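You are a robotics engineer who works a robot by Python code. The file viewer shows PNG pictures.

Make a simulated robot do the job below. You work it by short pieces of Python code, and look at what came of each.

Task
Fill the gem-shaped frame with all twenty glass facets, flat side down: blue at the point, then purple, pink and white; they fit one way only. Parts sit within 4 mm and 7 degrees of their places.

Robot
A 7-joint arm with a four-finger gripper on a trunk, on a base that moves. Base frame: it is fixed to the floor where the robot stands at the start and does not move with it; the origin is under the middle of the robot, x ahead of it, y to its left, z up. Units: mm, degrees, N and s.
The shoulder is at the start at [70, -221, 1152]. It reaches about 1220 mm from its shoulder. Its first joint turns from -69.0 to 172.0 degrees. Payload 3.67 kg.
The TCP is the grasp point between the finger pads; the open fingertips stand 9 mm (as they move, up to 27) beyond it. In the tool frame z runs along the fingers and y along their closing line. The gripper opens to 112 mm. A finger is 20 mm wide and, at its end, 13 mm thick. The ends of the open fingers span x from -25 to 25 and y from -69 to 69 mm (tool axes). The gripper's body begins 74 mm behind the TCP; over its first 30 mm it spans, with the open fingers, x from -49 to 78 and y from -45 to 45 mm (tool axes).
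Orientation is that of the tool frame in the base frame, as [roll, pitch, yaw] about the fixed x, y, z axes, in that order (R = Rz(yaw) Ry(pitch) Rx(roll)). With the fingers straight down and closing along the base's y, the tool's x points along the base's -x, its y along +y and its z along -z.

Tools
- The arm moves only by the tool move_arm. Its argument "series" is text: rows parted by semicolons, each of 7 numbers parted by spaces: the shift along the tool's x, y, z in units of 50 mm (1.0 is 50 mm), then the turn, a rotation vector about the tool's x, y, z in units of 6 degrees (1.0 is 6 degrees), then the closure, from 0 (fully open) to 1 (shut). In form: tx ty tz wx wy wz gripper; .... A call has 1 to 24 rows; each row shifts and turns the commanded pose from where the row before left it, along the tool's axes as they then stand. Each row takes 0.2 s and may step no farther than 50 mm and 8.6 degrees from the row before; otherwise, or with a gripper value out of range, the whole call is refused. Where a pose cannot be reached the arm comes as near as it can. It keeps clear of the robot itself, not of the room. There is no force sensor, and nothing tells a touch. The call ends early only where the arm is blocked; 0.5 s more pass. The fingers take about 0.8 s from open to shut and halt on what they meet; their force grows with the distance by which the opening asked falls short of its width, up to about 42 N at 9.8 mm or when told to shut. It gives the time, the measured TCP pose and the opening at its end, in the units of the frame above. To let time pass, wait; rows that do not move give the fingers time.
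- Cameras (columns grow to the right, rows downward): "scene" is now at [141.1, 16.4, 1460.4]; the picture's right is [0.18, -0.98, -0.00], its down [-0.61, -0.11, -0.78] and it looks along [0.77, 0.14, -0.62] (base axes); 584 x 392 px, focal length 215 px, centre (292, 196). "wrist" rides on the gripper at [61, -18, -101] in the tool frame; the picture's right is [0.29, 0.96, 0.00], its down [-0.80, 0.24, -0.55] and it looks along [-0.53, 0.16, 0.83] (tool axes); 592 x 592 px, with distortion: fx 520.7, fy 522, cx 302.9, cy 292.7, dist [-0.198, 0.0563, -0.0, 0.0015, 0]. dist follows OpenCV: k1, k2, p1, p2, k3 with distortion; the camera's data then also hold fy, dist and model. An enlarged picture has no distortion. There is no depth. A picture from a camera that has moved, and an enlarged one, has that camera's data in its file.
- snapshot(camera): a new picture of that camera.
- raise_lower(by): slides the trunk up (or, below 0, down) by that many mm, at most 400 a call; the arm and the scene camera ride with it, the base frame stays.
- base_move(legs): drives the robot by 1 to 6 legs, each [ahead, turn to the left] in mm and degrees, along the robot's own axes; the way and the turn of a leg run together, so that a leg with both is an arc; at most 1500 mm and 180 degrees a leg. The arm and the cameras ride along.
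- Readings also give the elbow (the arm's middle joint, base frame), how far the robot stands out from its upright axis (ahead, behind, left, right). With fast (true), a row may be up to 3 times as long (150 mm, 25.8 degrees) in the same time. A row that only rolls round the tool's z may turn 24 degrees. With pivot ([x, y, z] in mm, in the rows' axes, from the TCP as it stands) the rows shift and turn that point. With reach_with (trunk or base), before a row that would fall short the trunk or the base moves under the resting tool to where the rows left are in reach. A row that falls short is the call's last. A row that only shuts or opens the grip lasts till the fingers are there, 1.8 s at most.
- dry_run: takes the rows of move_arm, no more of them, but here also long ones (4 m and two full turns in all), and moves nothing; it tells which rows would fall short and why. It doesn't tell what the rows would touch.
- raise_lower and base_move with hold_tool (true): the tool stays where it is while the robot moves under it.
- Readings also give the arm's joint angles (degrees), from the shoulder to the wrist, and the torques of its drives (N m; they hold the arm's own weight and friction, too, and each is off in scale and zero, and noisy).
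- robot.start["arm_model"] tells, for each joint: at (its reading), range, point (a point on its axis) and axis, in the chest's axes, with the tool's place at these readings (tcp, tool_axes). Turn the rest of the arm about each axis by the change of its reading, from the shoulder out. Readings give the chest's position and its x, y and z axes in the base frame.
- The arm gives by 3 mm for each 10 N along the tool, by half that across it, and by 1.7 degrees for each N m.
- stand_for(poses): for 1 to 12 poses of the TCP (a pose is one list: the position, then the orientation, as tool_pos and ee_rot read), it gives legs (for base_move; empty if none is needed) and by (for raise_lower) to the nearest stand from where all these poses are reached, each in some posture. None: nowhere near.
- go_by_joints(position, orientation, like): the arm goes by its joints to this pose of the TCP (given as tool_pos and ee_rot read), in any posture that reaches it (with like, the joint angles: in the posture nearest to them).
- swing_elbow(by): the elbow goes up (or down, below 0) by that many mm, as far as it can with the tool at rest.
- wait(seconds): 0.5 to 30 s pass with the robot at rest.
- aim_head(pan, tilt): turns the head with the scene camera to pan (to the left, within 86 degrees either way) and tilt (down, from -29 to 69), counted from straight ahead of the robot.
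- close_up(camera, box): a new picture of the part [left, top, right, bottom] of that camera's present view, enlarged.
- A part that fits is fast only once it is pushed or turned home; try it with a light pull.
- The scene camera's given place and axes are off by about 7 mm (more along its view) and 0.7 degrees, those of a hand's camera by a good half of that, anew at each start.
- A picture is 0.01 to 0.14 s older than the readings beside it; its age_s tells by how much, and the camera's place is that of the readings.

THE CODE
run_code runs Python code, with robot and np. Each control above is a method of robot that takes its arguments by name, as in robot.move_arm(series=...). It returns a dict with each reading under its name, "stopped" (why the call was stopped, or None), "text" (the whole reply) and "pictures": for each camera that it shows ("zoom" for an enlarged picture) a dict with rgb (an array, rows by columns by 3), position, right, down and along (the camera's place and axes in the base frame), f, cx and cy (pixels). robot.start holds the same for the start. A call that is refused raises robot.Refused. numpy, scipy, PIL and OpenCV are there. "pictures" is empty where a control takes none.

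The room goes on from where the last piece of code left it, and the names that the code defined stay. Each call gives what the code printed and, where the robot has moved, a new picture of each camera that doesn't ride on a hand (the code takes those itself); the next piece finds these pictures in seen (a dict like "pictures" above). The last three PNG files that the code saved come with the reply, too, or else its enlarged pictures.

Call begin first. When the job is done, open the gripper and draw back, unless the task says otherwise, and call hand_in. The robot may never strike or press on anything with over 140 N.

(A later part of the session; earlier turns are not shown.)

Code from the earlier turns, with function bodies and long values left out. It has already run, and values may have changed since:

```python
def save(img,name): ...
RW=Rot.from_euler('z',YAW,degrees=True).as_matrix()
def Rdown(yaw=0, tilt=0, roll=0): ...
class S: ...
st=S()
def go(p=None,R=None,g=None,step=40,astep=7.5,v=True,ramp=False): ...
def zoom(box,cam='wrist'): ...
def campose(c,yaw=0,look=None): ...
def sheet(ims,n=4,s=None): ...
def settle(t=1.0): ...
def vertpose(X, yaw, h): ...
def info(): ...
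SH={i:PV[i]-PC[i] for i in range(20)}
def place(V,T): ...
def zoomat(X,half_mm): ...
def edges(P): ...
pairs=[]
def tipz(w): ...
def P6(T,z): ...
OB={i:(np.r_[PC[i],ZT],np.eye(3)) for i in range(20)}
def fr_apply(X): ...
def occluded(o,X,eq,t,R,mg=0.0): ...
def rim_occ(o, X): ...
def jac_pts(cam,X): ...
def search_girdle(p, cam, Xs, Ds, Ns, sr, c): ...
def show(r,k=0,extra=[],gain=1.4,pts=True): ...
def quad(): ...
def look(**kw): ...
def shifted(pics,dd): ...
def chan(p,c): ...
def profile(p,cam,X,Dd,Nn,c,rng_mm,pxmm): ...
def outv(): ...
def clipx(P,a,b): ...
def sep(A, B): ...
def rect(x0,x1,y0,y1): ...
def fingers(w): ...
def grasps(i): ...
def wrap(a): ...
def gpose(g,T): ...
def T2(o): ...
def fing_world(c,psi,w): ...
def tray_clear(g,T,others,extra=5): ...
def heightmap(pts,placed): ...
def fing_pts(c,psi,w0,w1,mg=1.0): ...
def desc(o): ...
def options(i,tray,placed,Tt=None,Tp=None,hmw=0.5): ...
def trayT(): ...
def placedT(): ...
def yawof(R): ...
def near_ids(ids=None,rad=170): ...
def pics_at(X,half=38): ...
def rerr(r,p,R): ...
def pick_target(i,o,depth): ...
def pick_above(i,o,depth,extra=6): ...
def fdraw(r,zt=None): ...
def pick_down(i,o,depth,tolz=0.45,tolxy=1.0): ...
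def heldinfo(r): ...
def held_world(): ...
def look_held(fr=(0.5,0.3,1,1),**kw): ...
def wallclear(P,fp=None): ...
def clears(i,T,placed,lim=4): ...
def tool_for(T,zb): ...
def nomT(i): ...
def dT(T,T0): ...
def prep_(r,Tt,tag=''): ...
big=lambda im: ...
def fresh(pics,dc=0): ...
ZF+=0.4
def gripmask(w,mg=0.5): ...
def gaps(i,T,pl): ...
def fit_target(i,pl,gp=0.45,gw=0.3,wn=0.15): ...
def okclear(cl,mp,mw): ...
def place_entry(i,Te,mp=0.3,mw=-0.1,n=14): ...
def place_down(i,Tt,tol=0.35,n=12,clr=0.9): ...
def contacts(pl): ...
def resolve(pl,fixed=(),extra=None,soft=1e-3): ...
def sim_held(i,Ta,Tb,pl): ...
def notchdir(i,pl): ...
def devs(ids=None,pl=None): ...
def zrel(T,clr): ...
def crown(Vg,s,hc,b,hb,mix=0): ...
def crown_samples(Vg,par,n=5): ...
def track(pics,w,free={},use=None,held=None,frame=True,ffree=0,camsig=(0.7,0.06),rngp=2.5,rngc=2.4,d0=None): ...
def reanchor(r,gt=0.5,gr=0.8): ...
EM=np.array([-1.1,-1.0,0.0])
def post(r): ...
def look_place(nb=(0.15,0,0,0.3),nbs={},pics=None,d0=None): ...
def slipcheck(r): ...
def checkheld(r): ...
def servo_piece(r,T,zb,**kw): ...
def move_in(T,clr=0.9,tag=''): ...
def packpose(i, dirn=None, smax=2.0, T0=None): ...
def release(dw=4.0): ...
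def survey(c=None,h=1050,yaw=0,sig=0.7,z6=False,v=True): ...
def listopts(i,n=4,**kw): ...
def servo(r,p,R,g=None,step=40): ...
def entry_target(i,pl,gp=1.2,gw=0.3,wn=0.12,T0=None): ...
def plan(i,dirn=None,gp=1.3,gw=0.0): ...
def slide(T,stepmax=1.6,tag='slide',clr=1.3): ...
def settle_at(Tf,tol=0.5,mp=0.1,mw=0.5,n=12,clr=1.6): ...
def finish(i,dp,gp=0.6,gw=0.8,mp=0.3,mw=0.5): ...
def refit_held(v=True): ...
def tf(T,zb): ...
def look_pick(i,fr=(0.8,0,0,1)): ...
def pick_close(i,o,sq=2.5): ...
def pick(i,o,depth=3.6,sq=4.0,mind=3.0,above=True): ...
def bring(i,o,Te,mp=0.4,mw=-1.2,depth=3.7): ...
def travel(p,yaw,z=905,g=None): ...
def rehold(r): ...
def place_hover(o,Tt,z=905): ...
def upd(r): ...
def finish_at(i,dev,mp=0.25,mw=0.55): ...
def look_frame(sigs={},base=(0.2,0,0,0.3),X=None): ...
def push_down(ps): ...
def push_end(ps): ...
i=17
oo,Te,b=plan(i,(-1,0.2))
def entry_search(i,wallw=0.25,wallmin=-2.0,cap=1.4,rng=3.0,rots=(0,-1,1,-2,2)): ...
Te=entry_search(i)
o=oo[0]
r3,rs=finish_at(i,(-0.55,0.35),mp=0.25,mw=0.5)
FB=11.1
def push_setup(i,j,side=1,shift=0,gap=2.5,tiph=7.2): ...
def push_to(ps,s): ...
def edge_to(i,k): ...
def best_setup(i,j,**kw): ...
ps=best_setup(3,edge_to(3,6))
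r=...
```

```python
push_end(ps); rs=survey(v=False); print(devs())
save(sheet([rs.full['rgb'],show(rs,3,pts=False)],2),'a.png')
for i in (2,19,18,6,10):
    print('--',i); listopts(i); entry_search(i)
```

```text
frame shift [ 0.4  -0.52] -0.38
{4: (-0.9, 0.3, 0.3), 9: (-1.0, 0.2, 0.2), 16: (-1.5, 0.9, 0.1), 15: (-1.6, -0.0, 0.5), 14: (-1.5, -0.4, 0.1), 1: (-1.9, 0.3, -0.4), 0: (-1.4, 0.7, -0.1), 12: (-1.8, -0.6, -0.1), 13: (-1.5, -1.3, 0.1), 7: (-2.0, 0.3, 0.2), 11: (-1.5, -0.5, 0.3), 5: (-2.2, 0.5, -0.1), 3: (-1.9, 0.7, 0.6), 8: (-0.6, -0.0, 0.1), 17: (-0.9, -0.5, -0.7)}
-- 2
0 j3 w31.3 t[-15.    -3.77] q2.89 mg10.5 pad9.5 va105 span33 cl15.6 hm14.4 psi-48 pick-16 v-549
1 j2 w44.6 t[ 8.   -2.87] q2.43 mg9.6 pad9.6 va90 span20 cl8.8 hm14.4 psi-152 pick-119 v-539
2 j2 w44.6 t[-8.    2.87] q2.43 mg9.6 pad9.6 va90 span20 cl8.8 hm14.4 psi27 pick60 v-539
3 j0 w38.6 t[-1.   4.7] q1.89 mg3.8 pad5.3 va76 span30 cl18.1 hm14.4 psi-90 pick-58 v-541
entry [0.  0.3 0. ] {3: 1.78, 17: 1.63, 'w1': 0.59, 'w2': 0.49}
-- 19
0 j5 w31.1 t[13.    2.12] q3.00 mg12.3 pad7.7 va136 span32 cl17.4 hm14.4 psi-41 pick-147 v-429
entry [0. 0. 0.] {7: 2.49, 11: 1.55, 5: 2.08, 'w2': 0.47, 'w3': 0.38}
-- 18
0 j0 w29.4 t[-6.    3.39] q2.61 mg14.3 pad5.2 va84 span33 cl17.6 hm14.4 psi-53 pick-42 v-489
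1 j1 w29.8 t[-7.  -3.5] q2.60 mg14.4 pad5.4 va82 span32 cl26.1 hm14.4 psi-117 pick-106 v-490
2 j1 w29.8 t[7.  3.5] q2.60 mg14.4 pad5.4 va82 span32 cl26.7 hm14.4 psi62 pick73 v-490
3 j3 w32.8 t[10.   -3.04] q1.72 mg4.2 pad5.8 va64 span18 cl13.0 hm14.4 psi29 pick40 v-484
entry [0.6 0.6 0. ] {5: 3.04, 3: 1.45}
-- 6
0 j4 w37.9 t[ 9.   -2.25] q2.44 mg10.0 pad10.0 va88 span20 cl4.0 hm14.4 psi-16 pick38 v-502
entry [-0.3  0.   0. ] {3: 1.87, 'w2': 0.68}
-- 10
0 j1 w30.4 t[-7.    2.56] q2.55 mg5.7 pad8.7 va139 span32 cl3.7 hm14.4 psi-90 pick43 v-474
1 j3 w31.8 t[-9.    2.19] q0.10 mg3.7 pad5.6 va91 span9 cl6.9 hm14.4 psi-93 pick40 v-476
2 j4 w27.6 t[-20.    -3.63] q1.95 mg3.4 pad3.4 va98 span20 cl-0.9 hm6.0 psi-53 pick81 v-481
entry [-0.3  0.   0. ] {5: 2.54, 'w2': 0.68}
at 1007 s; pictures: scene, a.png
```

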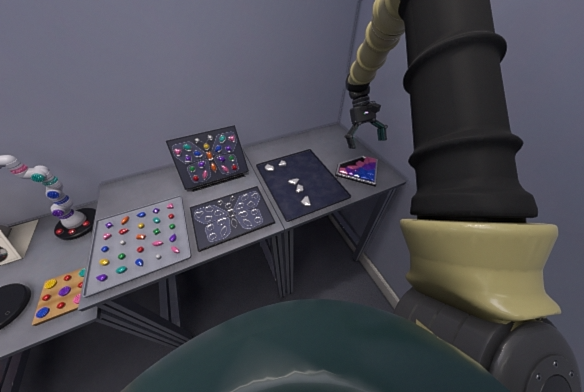

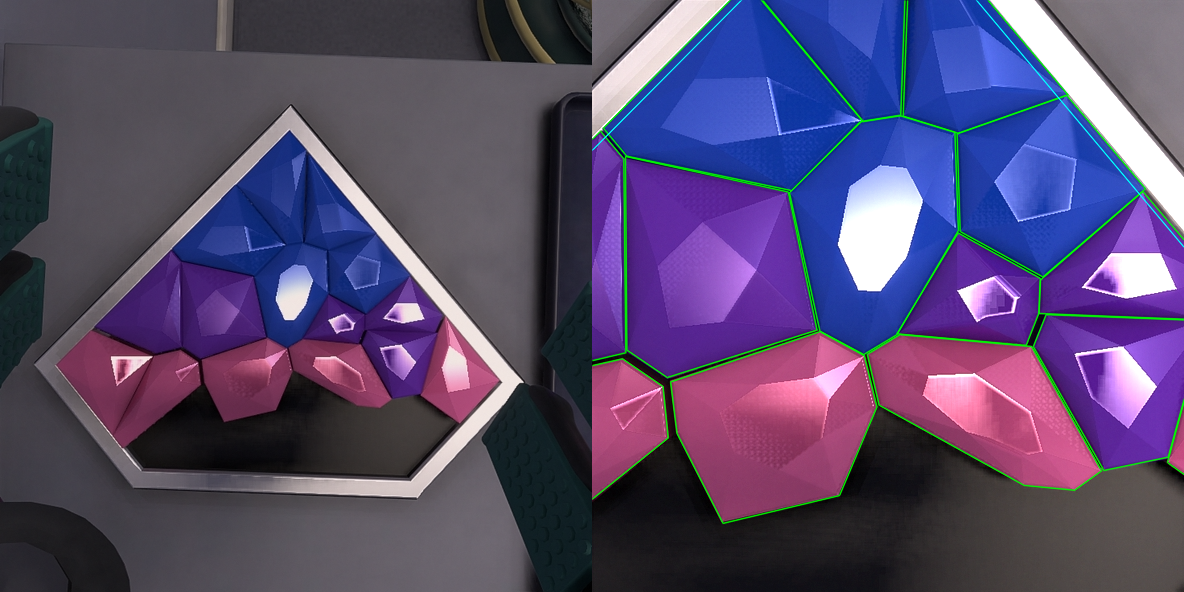

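```python
i=2; o=listopts(i)[0]; Te=nomT(i)+[-0.1,0.3,0]
rr_=bring(i,o,Te,mp=0.6,mw=-2); print(outv())
r3,rs=finish_at(i,(-0.6,0.2),mp=0.5,mw=0.55)
save(sheet([show(rr_,0),show(r3,0),rs.full['rgb']],3),'a.png')
```

```text
0 j3 w31.3 t[-15.    -3.77] q2.89 mg10.5 pad9.5 va105 span33 cl15.6 hm14.4 psi-48 pick-16 v-549
1 j2 w44.6 t[ 8.   -2.87] q2.43 mg9.6 pad9.6 va90 span20 cl8.8 hm14.4 psi-152 pick-119 v-539
2 j2 w44.6 t[-8.    2.87] q2.43 mg9.6 pad9.6 va90 span20 cl8.8 hm14.4 psi27 pick60 v-539
3 j0 w38.6 t[-1.   4.7] q1.89 mg3.8 pad5.3 va76 span30 cl18.1 hm14.4 psi-90 pick-58 v-541
above [ 0.09 -0.37 11.51] [0.21 0.48 0.17] (27, 1.0, 43) 37.4
down 2 [-0.04  0.03 -0.17] [-0.06  0.05  0.14]
closed w 31.2 of 31.3 held t[14.7  -3.44 32.79] depth 3.94 tilt [ 0.07 -0.06] q(24, 1.0, 44) moved [-0.39  0.34  0.  ]
lifted held t[14.71 -3.45 32.79] depth 3.94 tilt [ 0.09 -0.04] q(24, 0.96, 45) 31.2
slip [ 0.02 -0.04 -0.  ] (24, 0.58, 49)
low dT [ 1.25 -0.75  0.19] zb 19.09 tip-hm 11.55 {3: 2.97, 17: 1.92, 'w1': -0.75, 'w2': -0.73} q (24, 0.75, 45) (93, 0.73, 0) slip [ 0.   -0.01  0.  ] w 31.2 tq 43.3
entry1 dT [-0.09  0.55  0.21] zb 12.19 tip-hm 4.62 {3: 1.21, 17: 1.75, 'w1': 1.11, 'w2': 0.63} q (24, 0.92, 47) (100, 0.73, 0) slip [ 0.01 -0.01  0.  ] w 31.2 tq 43.3
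down dev [-0.06  0.16  0.15] err [ 0.14 -0.69] zb 8.4 clr 0.8 {3: 1.75, 17: 1.53, 'w1': 0.5, 'w2': 0.5} e [ 3.24 -0.69 -0.86] yaw -0.14 {4: (-0.6, 0.0, 0.1), 9: (-0.7, -0.1, -0.0), 16: (-1.1, 0.4, 0.1), 15: (-1.3, 0.0, -0.1), 14: (-1.3, -0.5, 0.0), 1: (-1.7, 0.3, 0.2), 11: (-1.3, -0.6, -0.0), 3: (-1.9, 0.4, 0.2), 17: (-1.0, -0.5, -0.8)}
-613.481795953109
aim0 dev [-1.11 -0.26  0.15] err [-0.51 -0.46] zb 8.8 clr 1.2 {3: 1.62, 17: 0.49, 'w1': 0.85, 'w2': 1.55} e [ 2.72 -0.99 -1.05] yaw -0.20 {3: (-1.9, 0.4, 0.1), 8: (-0.6, -0.1, -0.2), 17: (-1.0, -0.6, -1.0)}
aim1 dev [-0.33  1.13  0.13] err [0.27 0.93] zb 9.0 clr 1.4 {3: 0.73, 17: 1.99, 'w1': 1.42, 'w2': 0.8} e [ 3.04 -0.11 -1.04] yaw -0.12 {3: (-1.9, 0.4, 0.1), 8: (-0.6, -0.2, -0.2), 17: (-0.9, -0.5, -0.4)}
aim2 dev [-1.11  0.7   0.13] err [-0.51  0.5 ] zb 9.1 clr 1.5 {3: 0.72, 17: 1.11, 'w1': 1.59, 'w2': 1.57} e [ 2.61  0.32 -0.95] yaw -0.12 {3: (-1.9, 0.3, 0.1), 8: (-0.6, -0.1, -0.2), 17: (-0.9, -0.5, -0.5)}
aim3 dev [-0.87  0.03  0.15] err [-0.27 -0.17] zb 10.3 clr 2.7 {3: 1.46, 17: 0.84, 'w1': 0.92, 'w2': 1.31} e [2.49 0.01 0.2 ] yaw -0.20 {3: (-1.9, 0.4, 0.1), 8: (-0.6, -0.2, -0.2), 17: (-1.0, -0.6, -0.7)}
aim4 dev [-0.76  0.02  0.11] err [-0.16 -0.18] zb 8.3 clr 0.7 {3: 1.5, 17: 0.9, 'w1': 0.85, 'w2': 1.21} e [ 2.48 -0.21 -0.94] yaw -0.23 {3: (-1.9, 0.4, 0.1), 8: (-0.6, -0.2, -0.2), 17: (-0.9, -0.5, -0.8)}
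aim5 dev [-0.7  -0.04  0.62] err [-0.1  -0.24] zb 9.2 clr 1.6 {3: 1.58, 17: 0.73, 'w1': 0.66, 'w2': 0.98} e [ 2.43 -0.56 -0.87] yaw -0.19 {3: (-1.9, 0.4, 0.1), 8: (-0.6, -0.1, -0.2), 17: (-1.0, -0.6, -0.9)}
at release [-0.7  -0.04  0.62] {3: 1.58, 17: 0.73, 'w1': 0.66, 'w2': 0.98} zb 9.2
released: moved [-1.6  -0.17 -1.03] z -0.0 tilt [-0.19 -0.13] (26, 0.88, 45) tool moved [ 0.19  0.03 -0.42]
frame shift [-0.15 -0.11] -0.34
{4: (-0.9, 0.3, 0.3), 9: (-1.0, 0.2, 0.2), 16: (-1.5, 0.9, 0.1), 15: (-1.6, 0.0, 0.4), 14: (-1.4, -0.4, 0.1), 1: (-1.8, 0.2, -0.0), 0: (-1.3, 0.7, -0.1), 12: (-1.8, -0.6, 0.0), 13: (-1.5, -1.3, 0.1), 7: (-2.0, 0.3, 0.2), 11: (-1.5, -0.5, 0.2), 5: (-2.2, 0.5, -0.2), 3: (-1.9, 0.5, 0.3), 8: (-0.6, -0.0, -0.2), 17: (-1.1, -0.4, -0.3), 2: (-2.4, 0.1, -0.3)} {8: (9, 1.0, 32), 17: (20, 0.65, 59), 2: (31, 0.97, 46)}
2 {3: 0.73, 17: 0.08, 'w1': 1.92, 'w2': 2.78}
at 1051 s; pictures: scene, a.png
```

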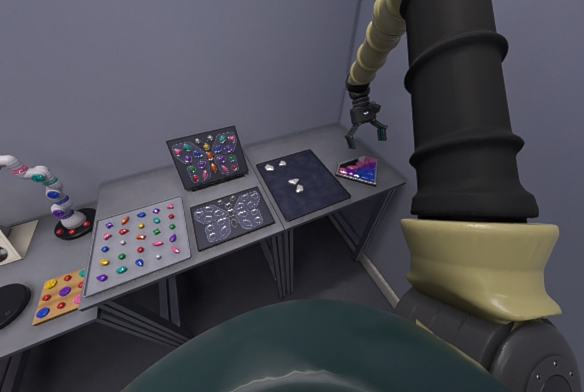

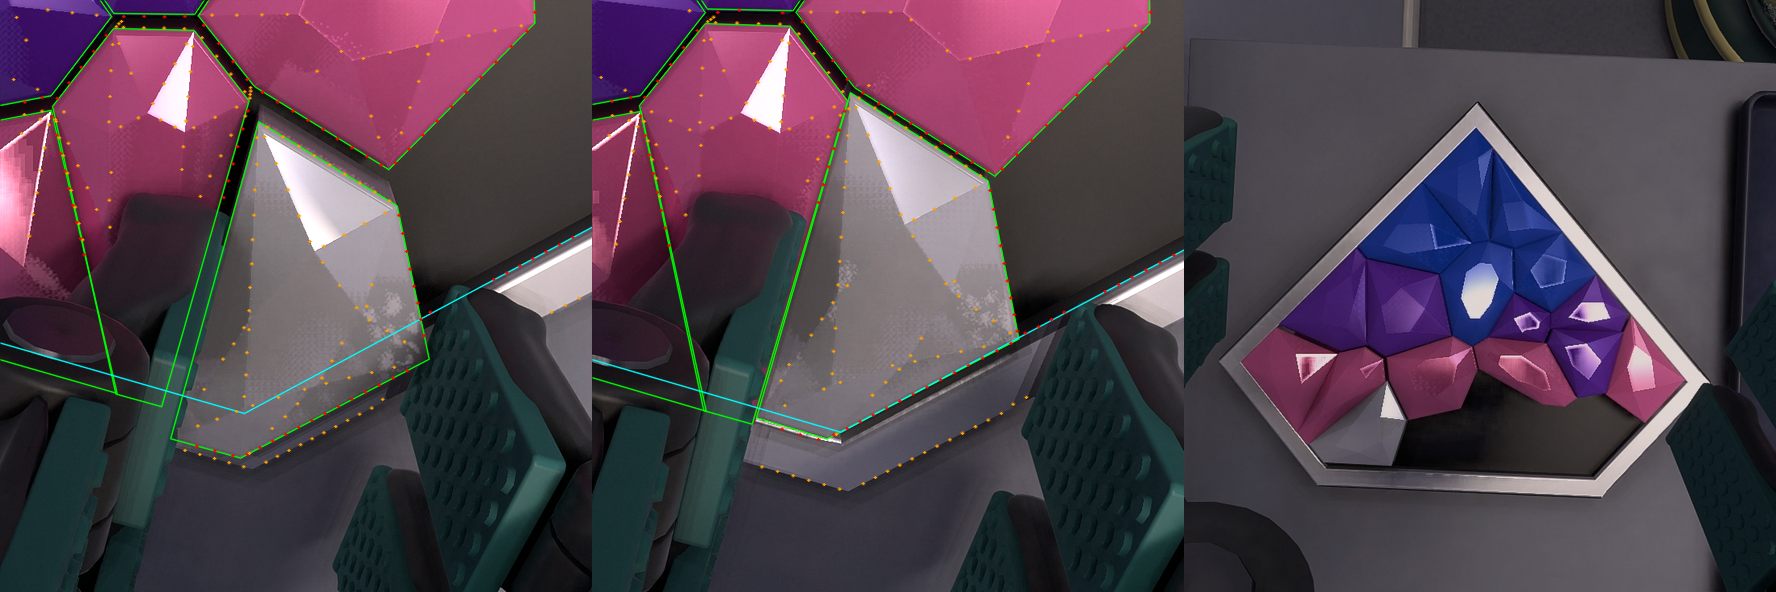

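```python
import inspect
print(devs())
i=19
oo=listopts(i)
```

```text
{4: (-0.9, 0.3, 0.3), 9: (-1.0, 0.2, 0.2), 16: (-1.5, 0.9, 0.1), 15: (-1.6, 0.0, 0.4), 14: (-1.4, -0.4, 0.1), 1: (-1.8, 0.2, -0.0), 0: (-1.3, 0.7, -0.1), 12: (-1.8, -0.6, 0.0), 13: (-1.5, -1.3, 0.1), 7: (-2.0, 0.3, 0.2), 11: (-1.5, -0.5, 0.2), 5: (-2.2, 0.5, -0.2), 3: (-1.9, 0.5, 0.3), 8: (-0.6, -0.0, -0.2), 17: (-1.1, -0.4, -0.3), 2: (-2.4, 0.1, -0.3)}
0 j5 w31.1 t[13.    2.12] q3.00 mg12.3 pad7.7 va136 span32 cl17.4 hm14.4 psi-41 pick-147 v-429
at 1051 s; pictures: none, as the robot has not moved
```

```python
Te=entry_search(19)
```

```text
entry [0. 0. 0.] {7: 2.53, 11: 1.55, 5: 2.06, 'w2': 0.47, 'w3': 0.38}
at 1051 s; pictures: none, as the robot has not moved
```

```python
i=19; o=oo[0]
Te=nomT(19)+[-0.5,0.2,0]
print(clears(19,Te,placedT()))
rr_=bring(i,o,Te,mp=0.6,mw=-2)
save(sheet([show(rr_,0)],1),'a.png')
```

```text
{7: 2.08, 11: 1.02, 5: 1.78, 'w2': 0.98, 'w3': 0.57}
above [-1.19  1.37 10.21] [0.34 0.06 0.2 ] (35, 1.0, 49) 37.8
down 3 [-0.04  0.34 -0.43] [0.41 0.09 0.24]
closed w 31.2 of 31.1 held t[-13.22   2.15  32.59] depth 4.15 tilt [ 0.14 -0.42] q(22, 1.0, 48) moved [-0.21  0.18 -0.  ]
lifted held t[-13.2    2.15  32.59] depth 4.14 tilt [ 0.13 -0.43] q(22, 1.0, 48) 31.2
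slip [ 0.02 -0.01  0.04] (22, 0.09, 40)
low dT [0.77 0.28 0.13] zb 18.57 tip-hm 10.93 {7: 2.86, 11: 1.29, 5: 2.58, 'w2': 0.19, 'w3': -0.18} q (22, 0.41, 39) (68, 0.81, 0) slip [ 0. -0.  0.] w 31.2 tq 40.5
entry1 dT [ 0.25 -0.3   0.13] zb 12.15 tip-hm 4.52 {7: 2.23, 11: 1.22, 5: 1.8, 'w2': 0.7, 'w3': 0.59} q (22, 0.73, 39) (66, 0.79, 0) slip [-0.  0. -0.] w 31.2 tq 41.1
down dev [-0.8   0.12  0.67] err [-0.55  0.21] zb 9.6 clr 2.0 {7: 1.54, 11: 0.45, 5: 1.47, 'w2': 1.09, 'w3': 0.69} e [1.48 0.32 1.55] yaw -0.13 {4: (-0.6, 0.0, 0.1), 9: (-0.7, -0.1, -0.0), 16: (-1.1, 0.5, 0.1), 15: (-1.3, 0.0, -0.1), 14: (-1.3, -0.5, 0.0), 7: (-2.0, 0.3, 0.2), 11: (-1.3, -0.6, 0.1), 5: (-2.2, 0.5, -0.2), 3: (-1.8, 0.5, 0.4)}
at 1085 s; pictures: scene, a.png
```

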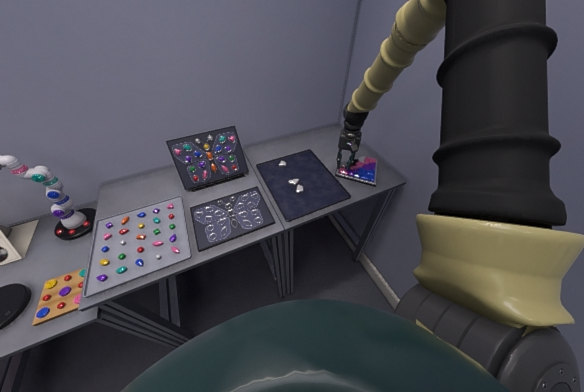

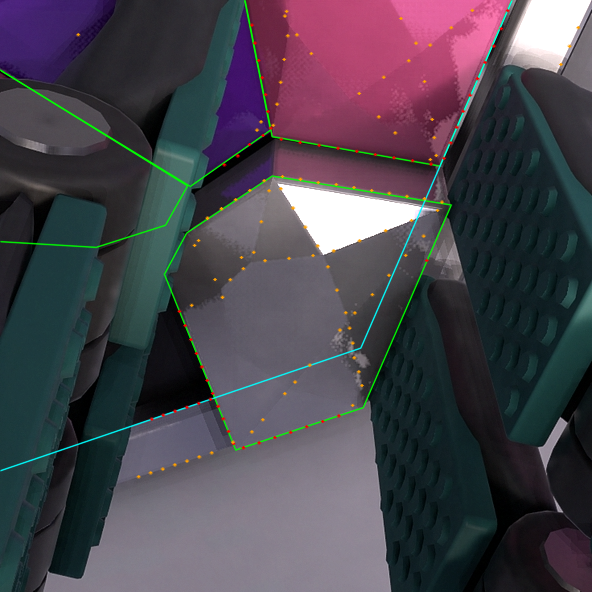

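```python
for d in [(-0.6,0.2),(-0.8,0.4),(-0.9,0.6),(-1.0,0.5)]: print(d,clears(19,nomT(19)+[d[0],d[1],0],placedT()))
r3,rs=finish_at(19,(-0.8,0.35),mp=0.4,mw=0.55)
save(sheet([show(rr_,0),show(r3,0),rs.full['rgb']],3),'a.png')
```

```text
(-0.6, 0.2) {7: 1.98, 11: 0.74, 5: 1.7, 'w2': 1.08, 'w3': 0.64}
(-0.8, 0.4) {7: 1.82, 11: 0.46, 5: 1.66, 'w2': 1.28, 'w3': 0.63}
(-0.9, 0.6) {7: 1.77, 11: 0.27, 5: 1.7, 'w2': 1.38, 'w3': 0.54}
(-1.0, 0.5) {7: 1.65, 11: 0.24, 5: 1.56, 'w2': 1.48, 'w3': 0.69}
at release [-0.8   0.12  0.67] {7: 1.54, 11: 0.45, 5: 1.47, 'w2': 1.09, 'w3': 0.69} zb 9.6
released: moved [-0.62 -0.43 -1.52] z 0.21 tilt [-0.23  0.15] (34, 0.97, 43) tool moved [-0.02  0.21 -0.29]
frame shift [ 0.34 -0.71] -0.31
{4: (-0.9, 0.3, 0.3), 9: (-0.9, 0.2, 0.1), 16: (-1.4, 0.9, 0.1), 15: (-1.6, -0.0, 0.5), 14: (-1.4, -0.4, 0.1), 1: (-1.7, 0.1, 0.1), 0: (-1.4, 0.7, -0.1), 12: (-1.8, -0.6, 0.1), 13: (-1.4, -1.3, 0.1), 7: (-1.9, 0.2, 0.3), 11: (-1.4, -0.5, 0.2), 5: (-2.0, 0.8, 0.0), 3: (-1.8, 0.6, 0.5), 8: (-0.5, -0.0, -0.2), 17: (-1.1, -0.4, -0.3), 2: (-2.4, 0.0, -0.3), 19: (-1.6, -0.1, -0.8)} {17: (20, 0.6, 59), 2: (30, 0.93, 49), 19: (32, 1.0, 45)}
19 {7: 0.67, 11: 0.17, 5: 0.31, 'w2': 2.08, 'w3': 1.4}
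at 1092 s; pictures: scene, a.png
```

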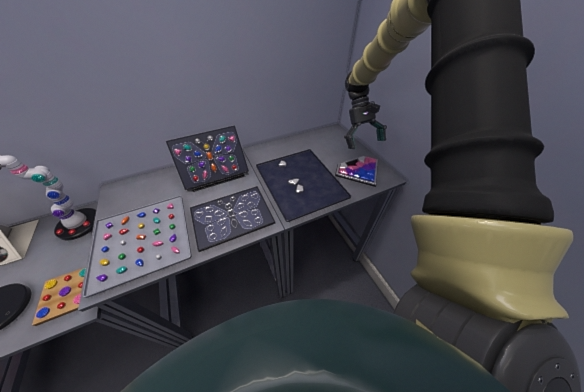

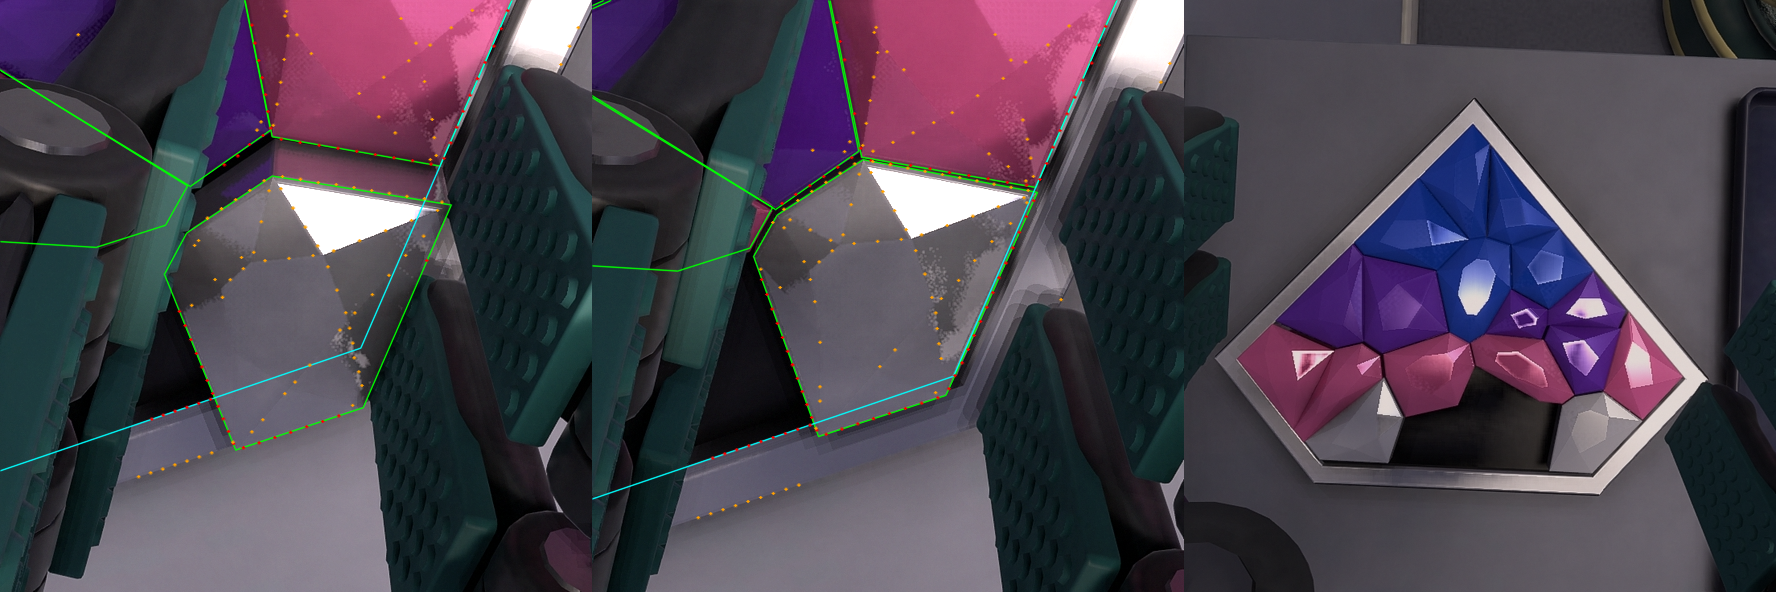

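```python
for k in (18,6,10):
    print('---',k); listopts(k); entry_search(k)
from PIL import Image, ImageDraw
def plan_img(extra={},sc=9,c=(790,-485),sz=800):
    im=Image.new('RGB',(sz,sz),'white'); d=ImageDraw.Draw(im)
    f=lambda P:[(sz/2-(p[1]-c[1])*sc,sz/2-(p[0]-c[0])*sc) for p in P]
    for k,T in placedT().items():
        d.polygon(f(place(SH[k],T)),outline='blue',fill=(220,220,255)); d.text(f([T[:2]])[0],str(k),fill='black')
    for k,T in extra.items():
        d.polygon(f(place(SH[k],T)),outline='red'); d.text(f([T[:2]])[0],str(k),fill='red')
    return np.array(im)
c=nomT(18)[:2]; print(c)
save(plan_img({k:nomT(k) for k in (18,6,10)},c=c),'a.png')
```

```text
--- 18
0 j0 w29.4 t[-6.    3.39] q2.61 mg14.3 pad5.2 va84 span33 cl50.0 hm14.4 psi-53 pick-42 v-489
1 j1 w29.8 t[-7.  -3.5] q2.60 mg14.4 pad5.4 va82 span32 cl50.0 hm14.4 psi-117 pick-106 v-490
2 j1 w29.8 t[7.  3.5] q2.60 mg14.4 pad5.4 va82 span32 cl50.0 hm14.4 psi62 pick73 v-490
3 j3 w32.8 t[-20.    -3.04] q1.72 mg4.2 pad5.8 va64 span18 cl50.0 hm14.4 psi29 pick40 v-470
entry [0.6 0.6 0. ] {5: 3.06, 3: 1.52}
--- 6
0 j4 w37.9 t[ 9.   -2.25] q2.44 mg10.0 pad10.0 va88 span20 cl9.4 hm14.4 psi-16 pick38 v-502
1 j0 w27.2 t[20.    2.39] q2.31 mg6.1 pad6.1 va105 span20 cl17.9 hm14.4 psi-90 pick-36 v-486
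entry [-0.3  0.3  0. ] {3: 1.89, 2: 1.46, 'w2': 0.69}
--- 10
0 j1 w30.4 t[-7.    2.56] q2.55 mg5.7 pad8.7 va139 span32 cl3.7 hm14.4 psi-90 pick43 v-474
1 j3 w31.8 t[-9.    2.19] q0.10 mg3.7 pad5.6 va91 span9 cl6.9 hm14.4 psi-93 pick40 v-476
2 j4 w27.6 t[-20.    -3.63] q1.95 mg3.4 pad3.4 va98 span20 cl-0.9 hm11.6 psi-53 pick81 v-481
entry [-0.3 -1.5  0. ] {5: 2.51, 19: 1.52, 'w2': 0.65}
[ 797.38 -482.79]
at 1092 s; pictures: a.png
```

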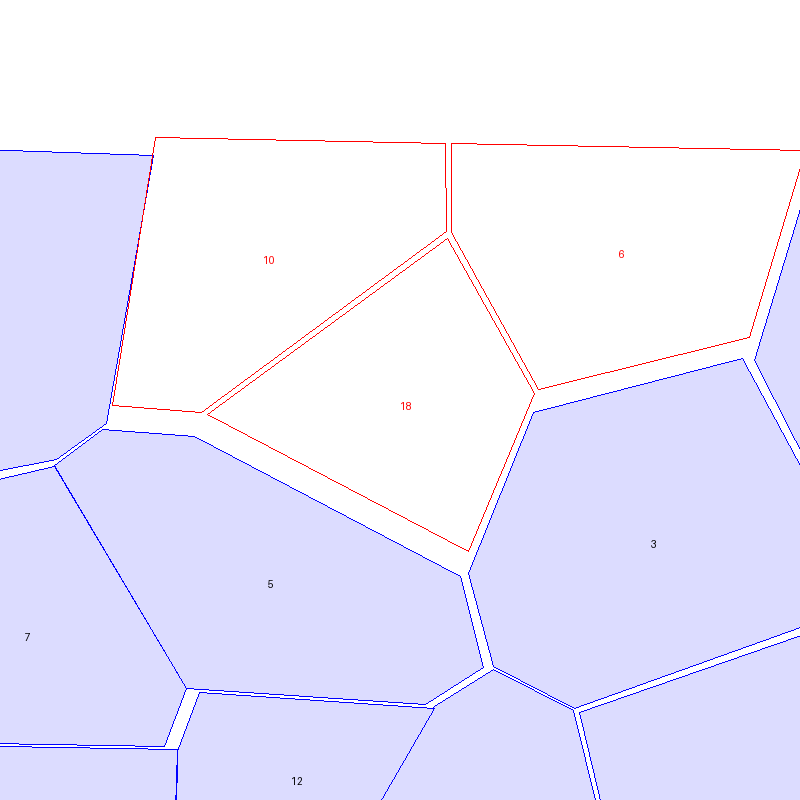

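```python
i=18; oo=listopts(18); o=oo[0]
Te=nomT(18)+[0.2,0.7,0]
print(clears(18,Te,placedT()))
for d in [(-1.5,0.3),(-2,0.4),(-2.2,0.5),(-2.4,0.5)]: print(d,clears(18,nomT(18)+[d[0],d[1],0],placedT()))
rr_=bring(i,o,Te,mp=0.6,mw=-2)
save(sheet([show(rr_,0)],1),'a.png')
```

```text
0 j0 w29.4 t[-6.    3.39] q2.61 mg14.3 pad5.2 va84 span33 cl50.0 hm14.4 psi-53 pick-42 v-489
1 j1 w29.8 t[-7.  -3.5] q2.60 mg14.4 pad5.4 va82 span32 cl50.0 hm14.4 psi-117 pick-106 v-490
2 j1 w29.8 t[7.  3.5] q2.60 mg14.4 pad5.4 va82 span32 cl50.0 hm14.4 psi62 pick73 v-490
3 j3 w32.8 t[-20.    -3.04] q1.72 mg4.2 pad5.8 va64 span18 cl50.0 hm14.4 psi29 pick40 v-470
{5: 2.66, 3: 1.46}
(-1.5, 0.3) {5: 1.34, 3: 0.44}
(-2, 0.4) {5: 0.85, 3: 0.34}
(-2.2, 0.5) {5: 0.62, 3: 0.36}
(-2.4, 0.5) {5: 0.45, 3: 0.28}
above [-1.39 -0.27 11.09] [ 0.16 -0.1   0.14] (31, 1.0, 28) 35.4
down 5 [-0.86 -0.1   0.29] [-0.3   0.3   0.18]
closed w 29.5 of 29.4 held t[ 5.28  3.41 33.5 ] depth 3.30 tilt [ 0.1  -0.31] q(17, 1.0, 30) moved [-0.24 -0.68  0.  ]
regrip
down 0 [-0.78  0.4   0.43] [-0.14  0.25  0.21]
closed w 29.3 of 29.4 held t[ 5.14  3.43 33.55] depth 3.25 tilt [ 0.09 -0.29] q(17, 1.0, 29) moved [-0.3   0.77  0.  ]
regrip
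down 4 [0.33 0.13 0.34] [0.18 0.12 0.49]
closed w 29.4 of 29.4 held t[ 6.11  3.22 33.35] depth 3.45 tilt [0.28 0.05] q(17, 1.0, 32) moved [ 0.49 -0.03  0.  ]
lifted held t[ 6.11  3.22 33.35] depth 3.45 tilt [0.29 0.04] q(17, 1.0, 31) 29.4
slip [-0.71  0.4  -0.02] (12, 0.0, 6)
slip [-0.71  0.4  -0.02] (12, 0.0, 6) 25.5
Traceback (most recent call last):
  File "code95", line 5, in <module>
    rr_=bring(i,o,Te,mp=0.6,mw=-2)
  File "code73", line 24, in bring
    pick(i,o,depth,mind=3.3); place_hover(o,Te); r=place_entry(i,Te,mp,mw); return move_in(r.T,clr=1.4,tag='down')
                              ~~~~~~~~~~~^^^^^^
  File "code75", line 28, in place_hover
    p,R=tool_for(Tt,32); travel(p,o['psi']+wrap(yawof(R)-o['psi']),z=z); settle(0.8); r=look_place(); s_,q=slipcheck(r); print('slip',s_,q); checkheld(r)
                                                                                                                                             ~~~~~~~~~^^^
  File "code59", line 38, in checkheld
    if np.linalg.norm(s_[:2])>0.7 or abs(s_[2])>1.5 or abs(r.w-st.r1.w)>0.35: print('slip',s_,q,r.w); raise RuntimeError('piece moved in grip')
                                                                                                      ^^^^^^^^^^^^^^^^^^^^^^^^^^^^^^^^^^^^^^^^^
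RuntimeError: piece moved in grip
at 1127 s; pictures: scene, 3361_zoom.png, 3362_zoom.png, 3363_zoom.png
```

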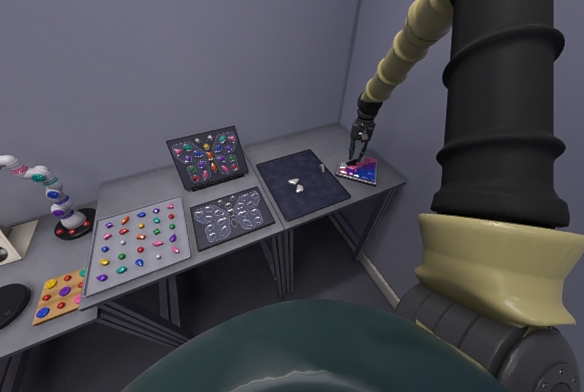

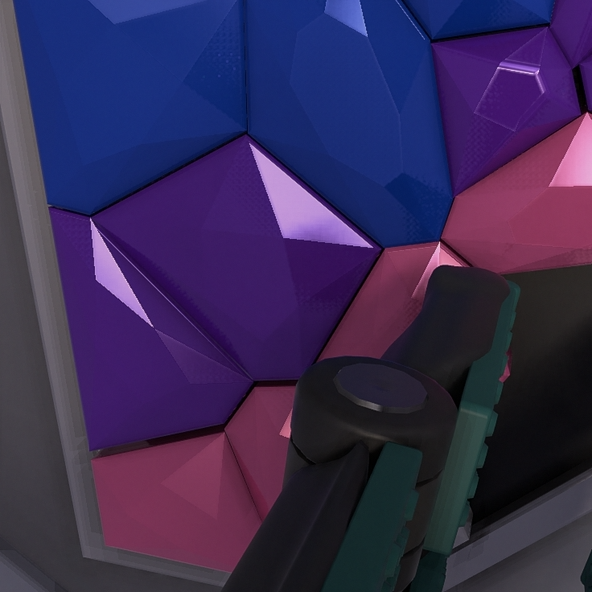

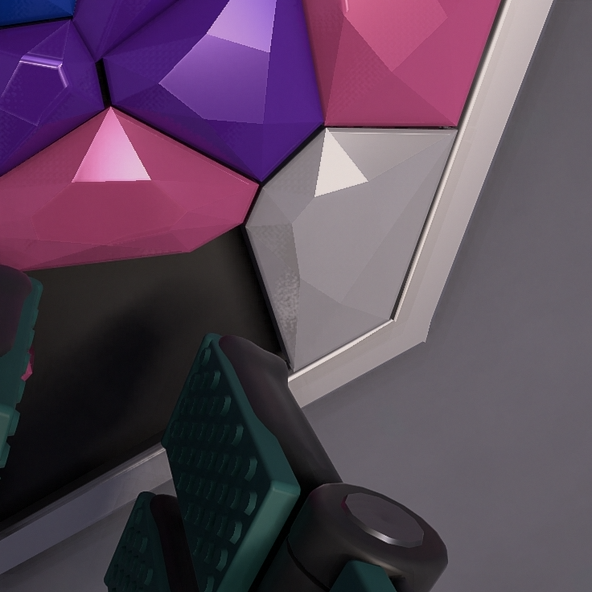

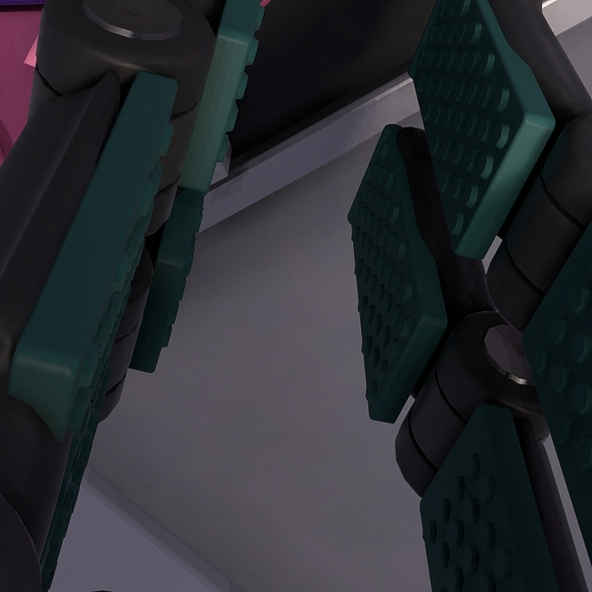

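```python
st.held=None
go([st.p[0],st.p[1],905],v=False,step=15)
z=robot.close_up(camera='scene',box=[280,140,350,200])['pictures']['zoom']
print(OB[18],OB[6],OB[10])
save(z['rgb'],'a.png')
```

```text
(array([ 946.57, -201.48,  807.31]), array([[ 1.,  0., -0.],
       [-0.,  1.,  0.],
       [ 0., -0.,  1.]])) (array([ 769.78, -197.83,  807.31]), array([[1., 0., 0.],
       [0., 1., 0.],
       [0., 0., 1.]])) (array([ 817.64, -195.39,  807.31]), array([[1., 0., 0.],
       [0., 1., 0.],
       [0., 0., 1.]]))
at 1128 s; pictures: scene, a.png
```

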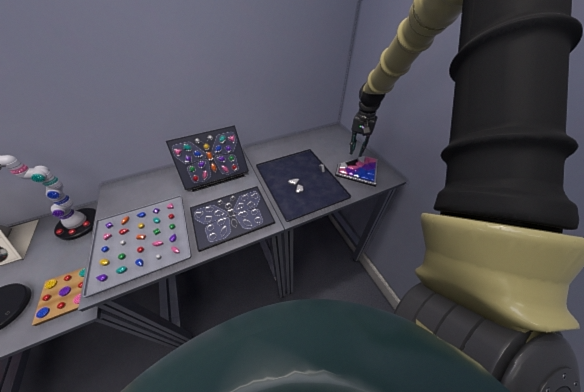

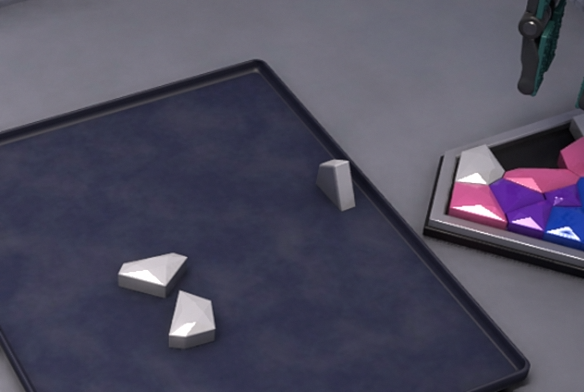

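```python
sc=z
def ray_plane(pic,uv,zw):
    d=np.array(pic['along'])+np.array(pic['right'])*(uv[0]-pic['cx'])/pic['f']+np.array(pic['down'])*(uv[1]-pic['cy'])/pic['f']
    p=np.array(pic['position']); return p+d*(zw-p[2])/d[2]
X=RW.T@ray_plane(sc,(338,200),807.3); print(X)
print(RW.T@ray_plane(sc,(152,275),815),RW.T@ray_plane(sc,(192,322),815))
print(SH[18], [np.linalg.norm(SH[18][k]-SH[18][k-1]) for k in range(len(SH[18]))])
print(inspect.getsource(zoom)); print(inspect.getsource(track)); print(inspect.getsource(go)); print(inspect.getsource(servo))
```

```text
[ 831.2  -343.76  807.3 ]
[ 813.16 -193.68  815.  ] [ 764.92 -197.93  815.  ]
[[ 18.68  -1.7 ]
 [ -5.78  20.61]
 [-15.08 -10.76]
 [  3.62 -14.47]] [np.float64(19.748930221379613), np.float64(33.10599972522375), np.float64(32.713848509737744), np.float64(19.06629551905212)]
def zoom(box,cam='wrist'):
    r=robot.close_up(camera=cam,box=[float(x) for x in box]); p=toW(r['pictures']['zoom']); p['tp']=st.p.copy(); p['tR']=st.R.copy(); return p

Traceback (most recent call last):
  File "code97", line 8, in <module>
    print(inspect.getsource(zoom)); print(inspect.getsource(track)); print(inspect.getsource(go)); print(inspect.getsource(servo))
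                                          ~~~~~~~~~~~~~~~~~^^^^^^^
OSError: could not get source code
at 1128 s; pictures: none, as the robot has not moved
```

```python
X=np.array([833,-343,820.])
p,R=campose([X[0],X[1],1040],0)
print(p,yawof(R))
travel([p[0],p[1],max(p[2],925)],-16,z=925,g=0); go(p,R,g=0,v=False); settle(0.8)
pa=zoomat(X,45); paf=zoomat(X,120)
p,R=vertpose(X,-16,110); print(p)
go(p,R,v=False); settle(0.8); pb=zoomat(X,45)
p,R=vertpose(X,-100,110); print(p)
travel(p,-100,z=925); settle(0.8); pc=zoomat(X,45)
save(sheet([paf['rgb'],pa['rgb'],pb['rgb'],pc['rgb']],2),'a.png')
```

```text
[ 829.71 -343.13  920.3 ] -19.94769491700772
[ 755.68 -344.23  930.  ]
[ 823.69 -266.23  930.  ]
at 1139 s; pictures: scene, a.png
```

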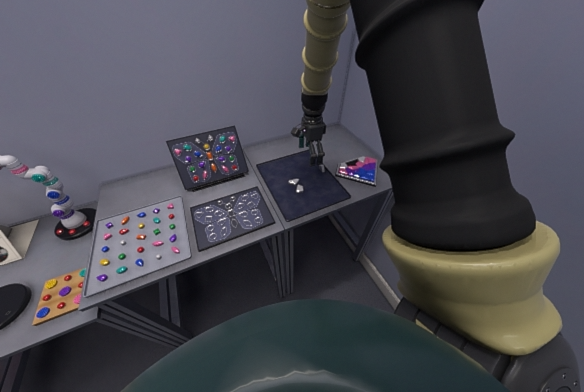

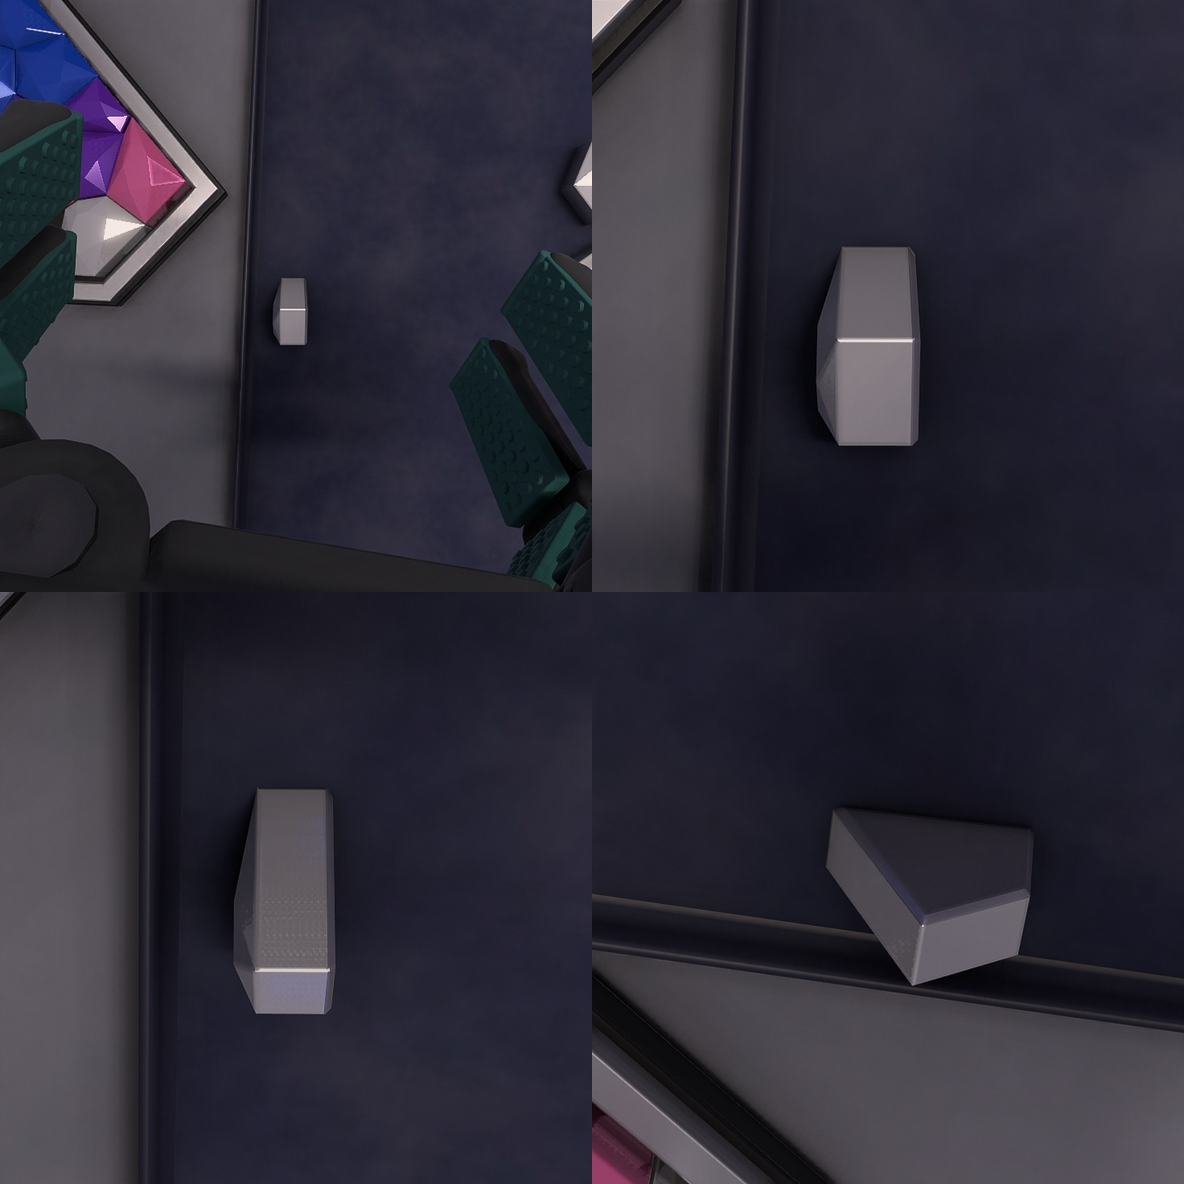

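```python
def tri(obs):
    A=np.zeros((3,3)); b=np.zeros(3); L=[]
    for pic,uv in obs:
        d=np.array(pic['along'])+np.array(pic['right'])*(uv[0]-pic['cx'])/pic['f']+np.array(pic['down'])*(uv[1]-pic['cy'])/pic['f']; d/=np.linalg.norm(d)
        M=np.eye(3)-np.outer(d,d); A+=M; b+=M@np.array(pic['position']); L.append((M,np.array(pic['position'])))
    x=np.linalg.solve(A,b); return x,[round(float(np.linalg.norm(M@(x-p))),2) for M,p in L]
a=tri([(pa,(246,340)),(pb,(256,377)),(pc,(321,392))]); b=tri([(pa,(321,340)),(pb,(330,378)),(pc,(333,330))]); print(a,b)
print('base B,C flat side',ray_plane(pc,(840-592,808-592),807.3),ray_plane(pc,(1033-592,828-592),807.3))
print('rim',ray_plane(pa,(745-592,200),815),ray_plane(pa,(735-592,500),815), ray_plane(pa,(765-592,300),807.3))
print(tipz(0),tipz(30),FB,EM)
```

```text
(array([ 838.37, -349.44,  840.23]), [1.41, 1.19, 1.15]) (array([ 838.35, -338.59,  839.89]), [1.22, 1.13, 0.98])
base B,C flat side [ 824.65 -342.02  807.3 ] [ 856.09 -341.05  807.3 ]
rim [ 818.5 -365.2  815. ] [ 866.35 -365.77  815.  ] [ 834.43 -362.26  807.3 ]
25.196317119535394 25.89404367403378 11.1 [-1.1 -1.   0. ]
at 1139 s; pictures: none, as the robot has not moved
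```

```python
p0=np.array([826.,-369,855.5])
travel([p0[0],p0[1],900],0,z=900,g=1.0); settle(1.0)
go(p0-EM+[0,0,12],v=True,step=10); settle(0.6)
X=np.array([838,-344,825.])
p1=zoomat(X,45)
go(p0-EM,v=True,step=4); settle(0.6)
p2=zoomat(X,45)
z=robot.close_up(camera='scene',box=[300,140,360,190])['pictures']['zoom']
import cv2
save(sheet([p1['rgb'],p2['rgb']],2),'a.png'); save(z['rgb'],'b.png')
```

```text
at [ 827.1 -368.   867.5] err [ 0.68 -2.75  0.9 ] [0.59 0.61 1.2 ] w 0.0 q [136.1, 28.7, -4.5, 97.9, -27.8, -37.6, -2.7]
at [ 827.1 -368.   855.5] err [-0.84 -1.11  0.3 ] [0.59 0.61 1.2 ] w 0.0 q [135.0, 28.7, -4.4, 97.8, -27.9, -36.7, -2.7]
at 1147 s; pictures: scene, a.png, b.png
```

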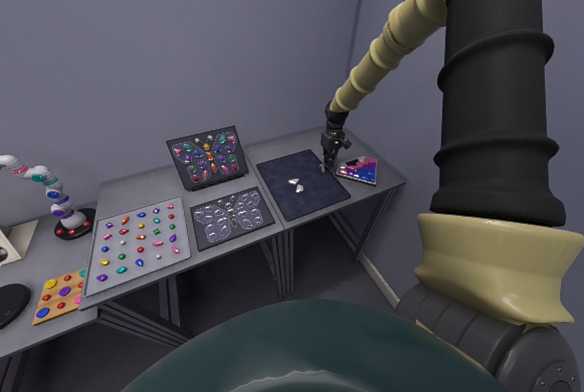

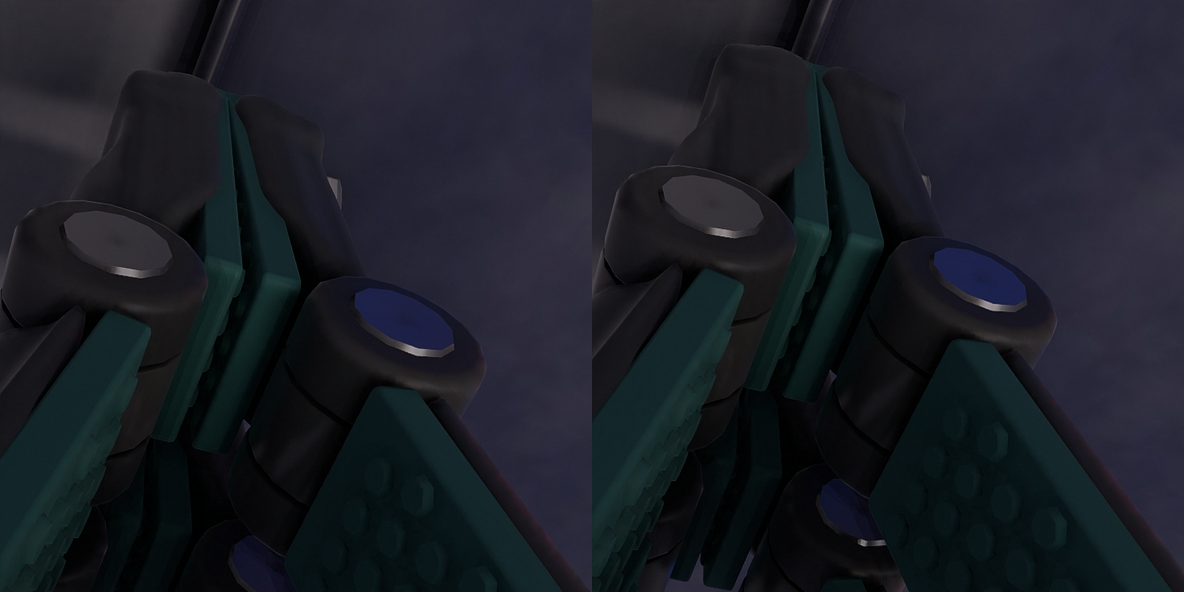

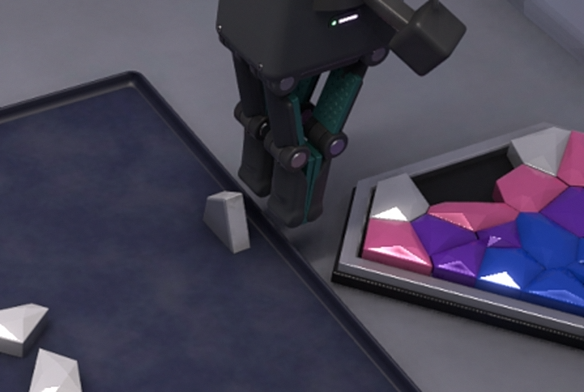

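```python
ims=[]
for s in (12,17,22,27):
    go(p0-EM+[0,s,0],v=False,step=1.5); settle(0.6)
    ims.append(robot.close_up(camera='scene',box=[295,140,355,190])['pictures']['zoom']['rgb'])
print([im.shape for im in ims])
save(np.vstack([np.hstack(ims[:2]),np.hstack(ims[2:])]),'a.png')
```

```text
[(392, 584, 3), (392, 584, 3), (392, 584, 3), (392, 584, 3)]
at 1155 s; pictures: scene, a.png
```

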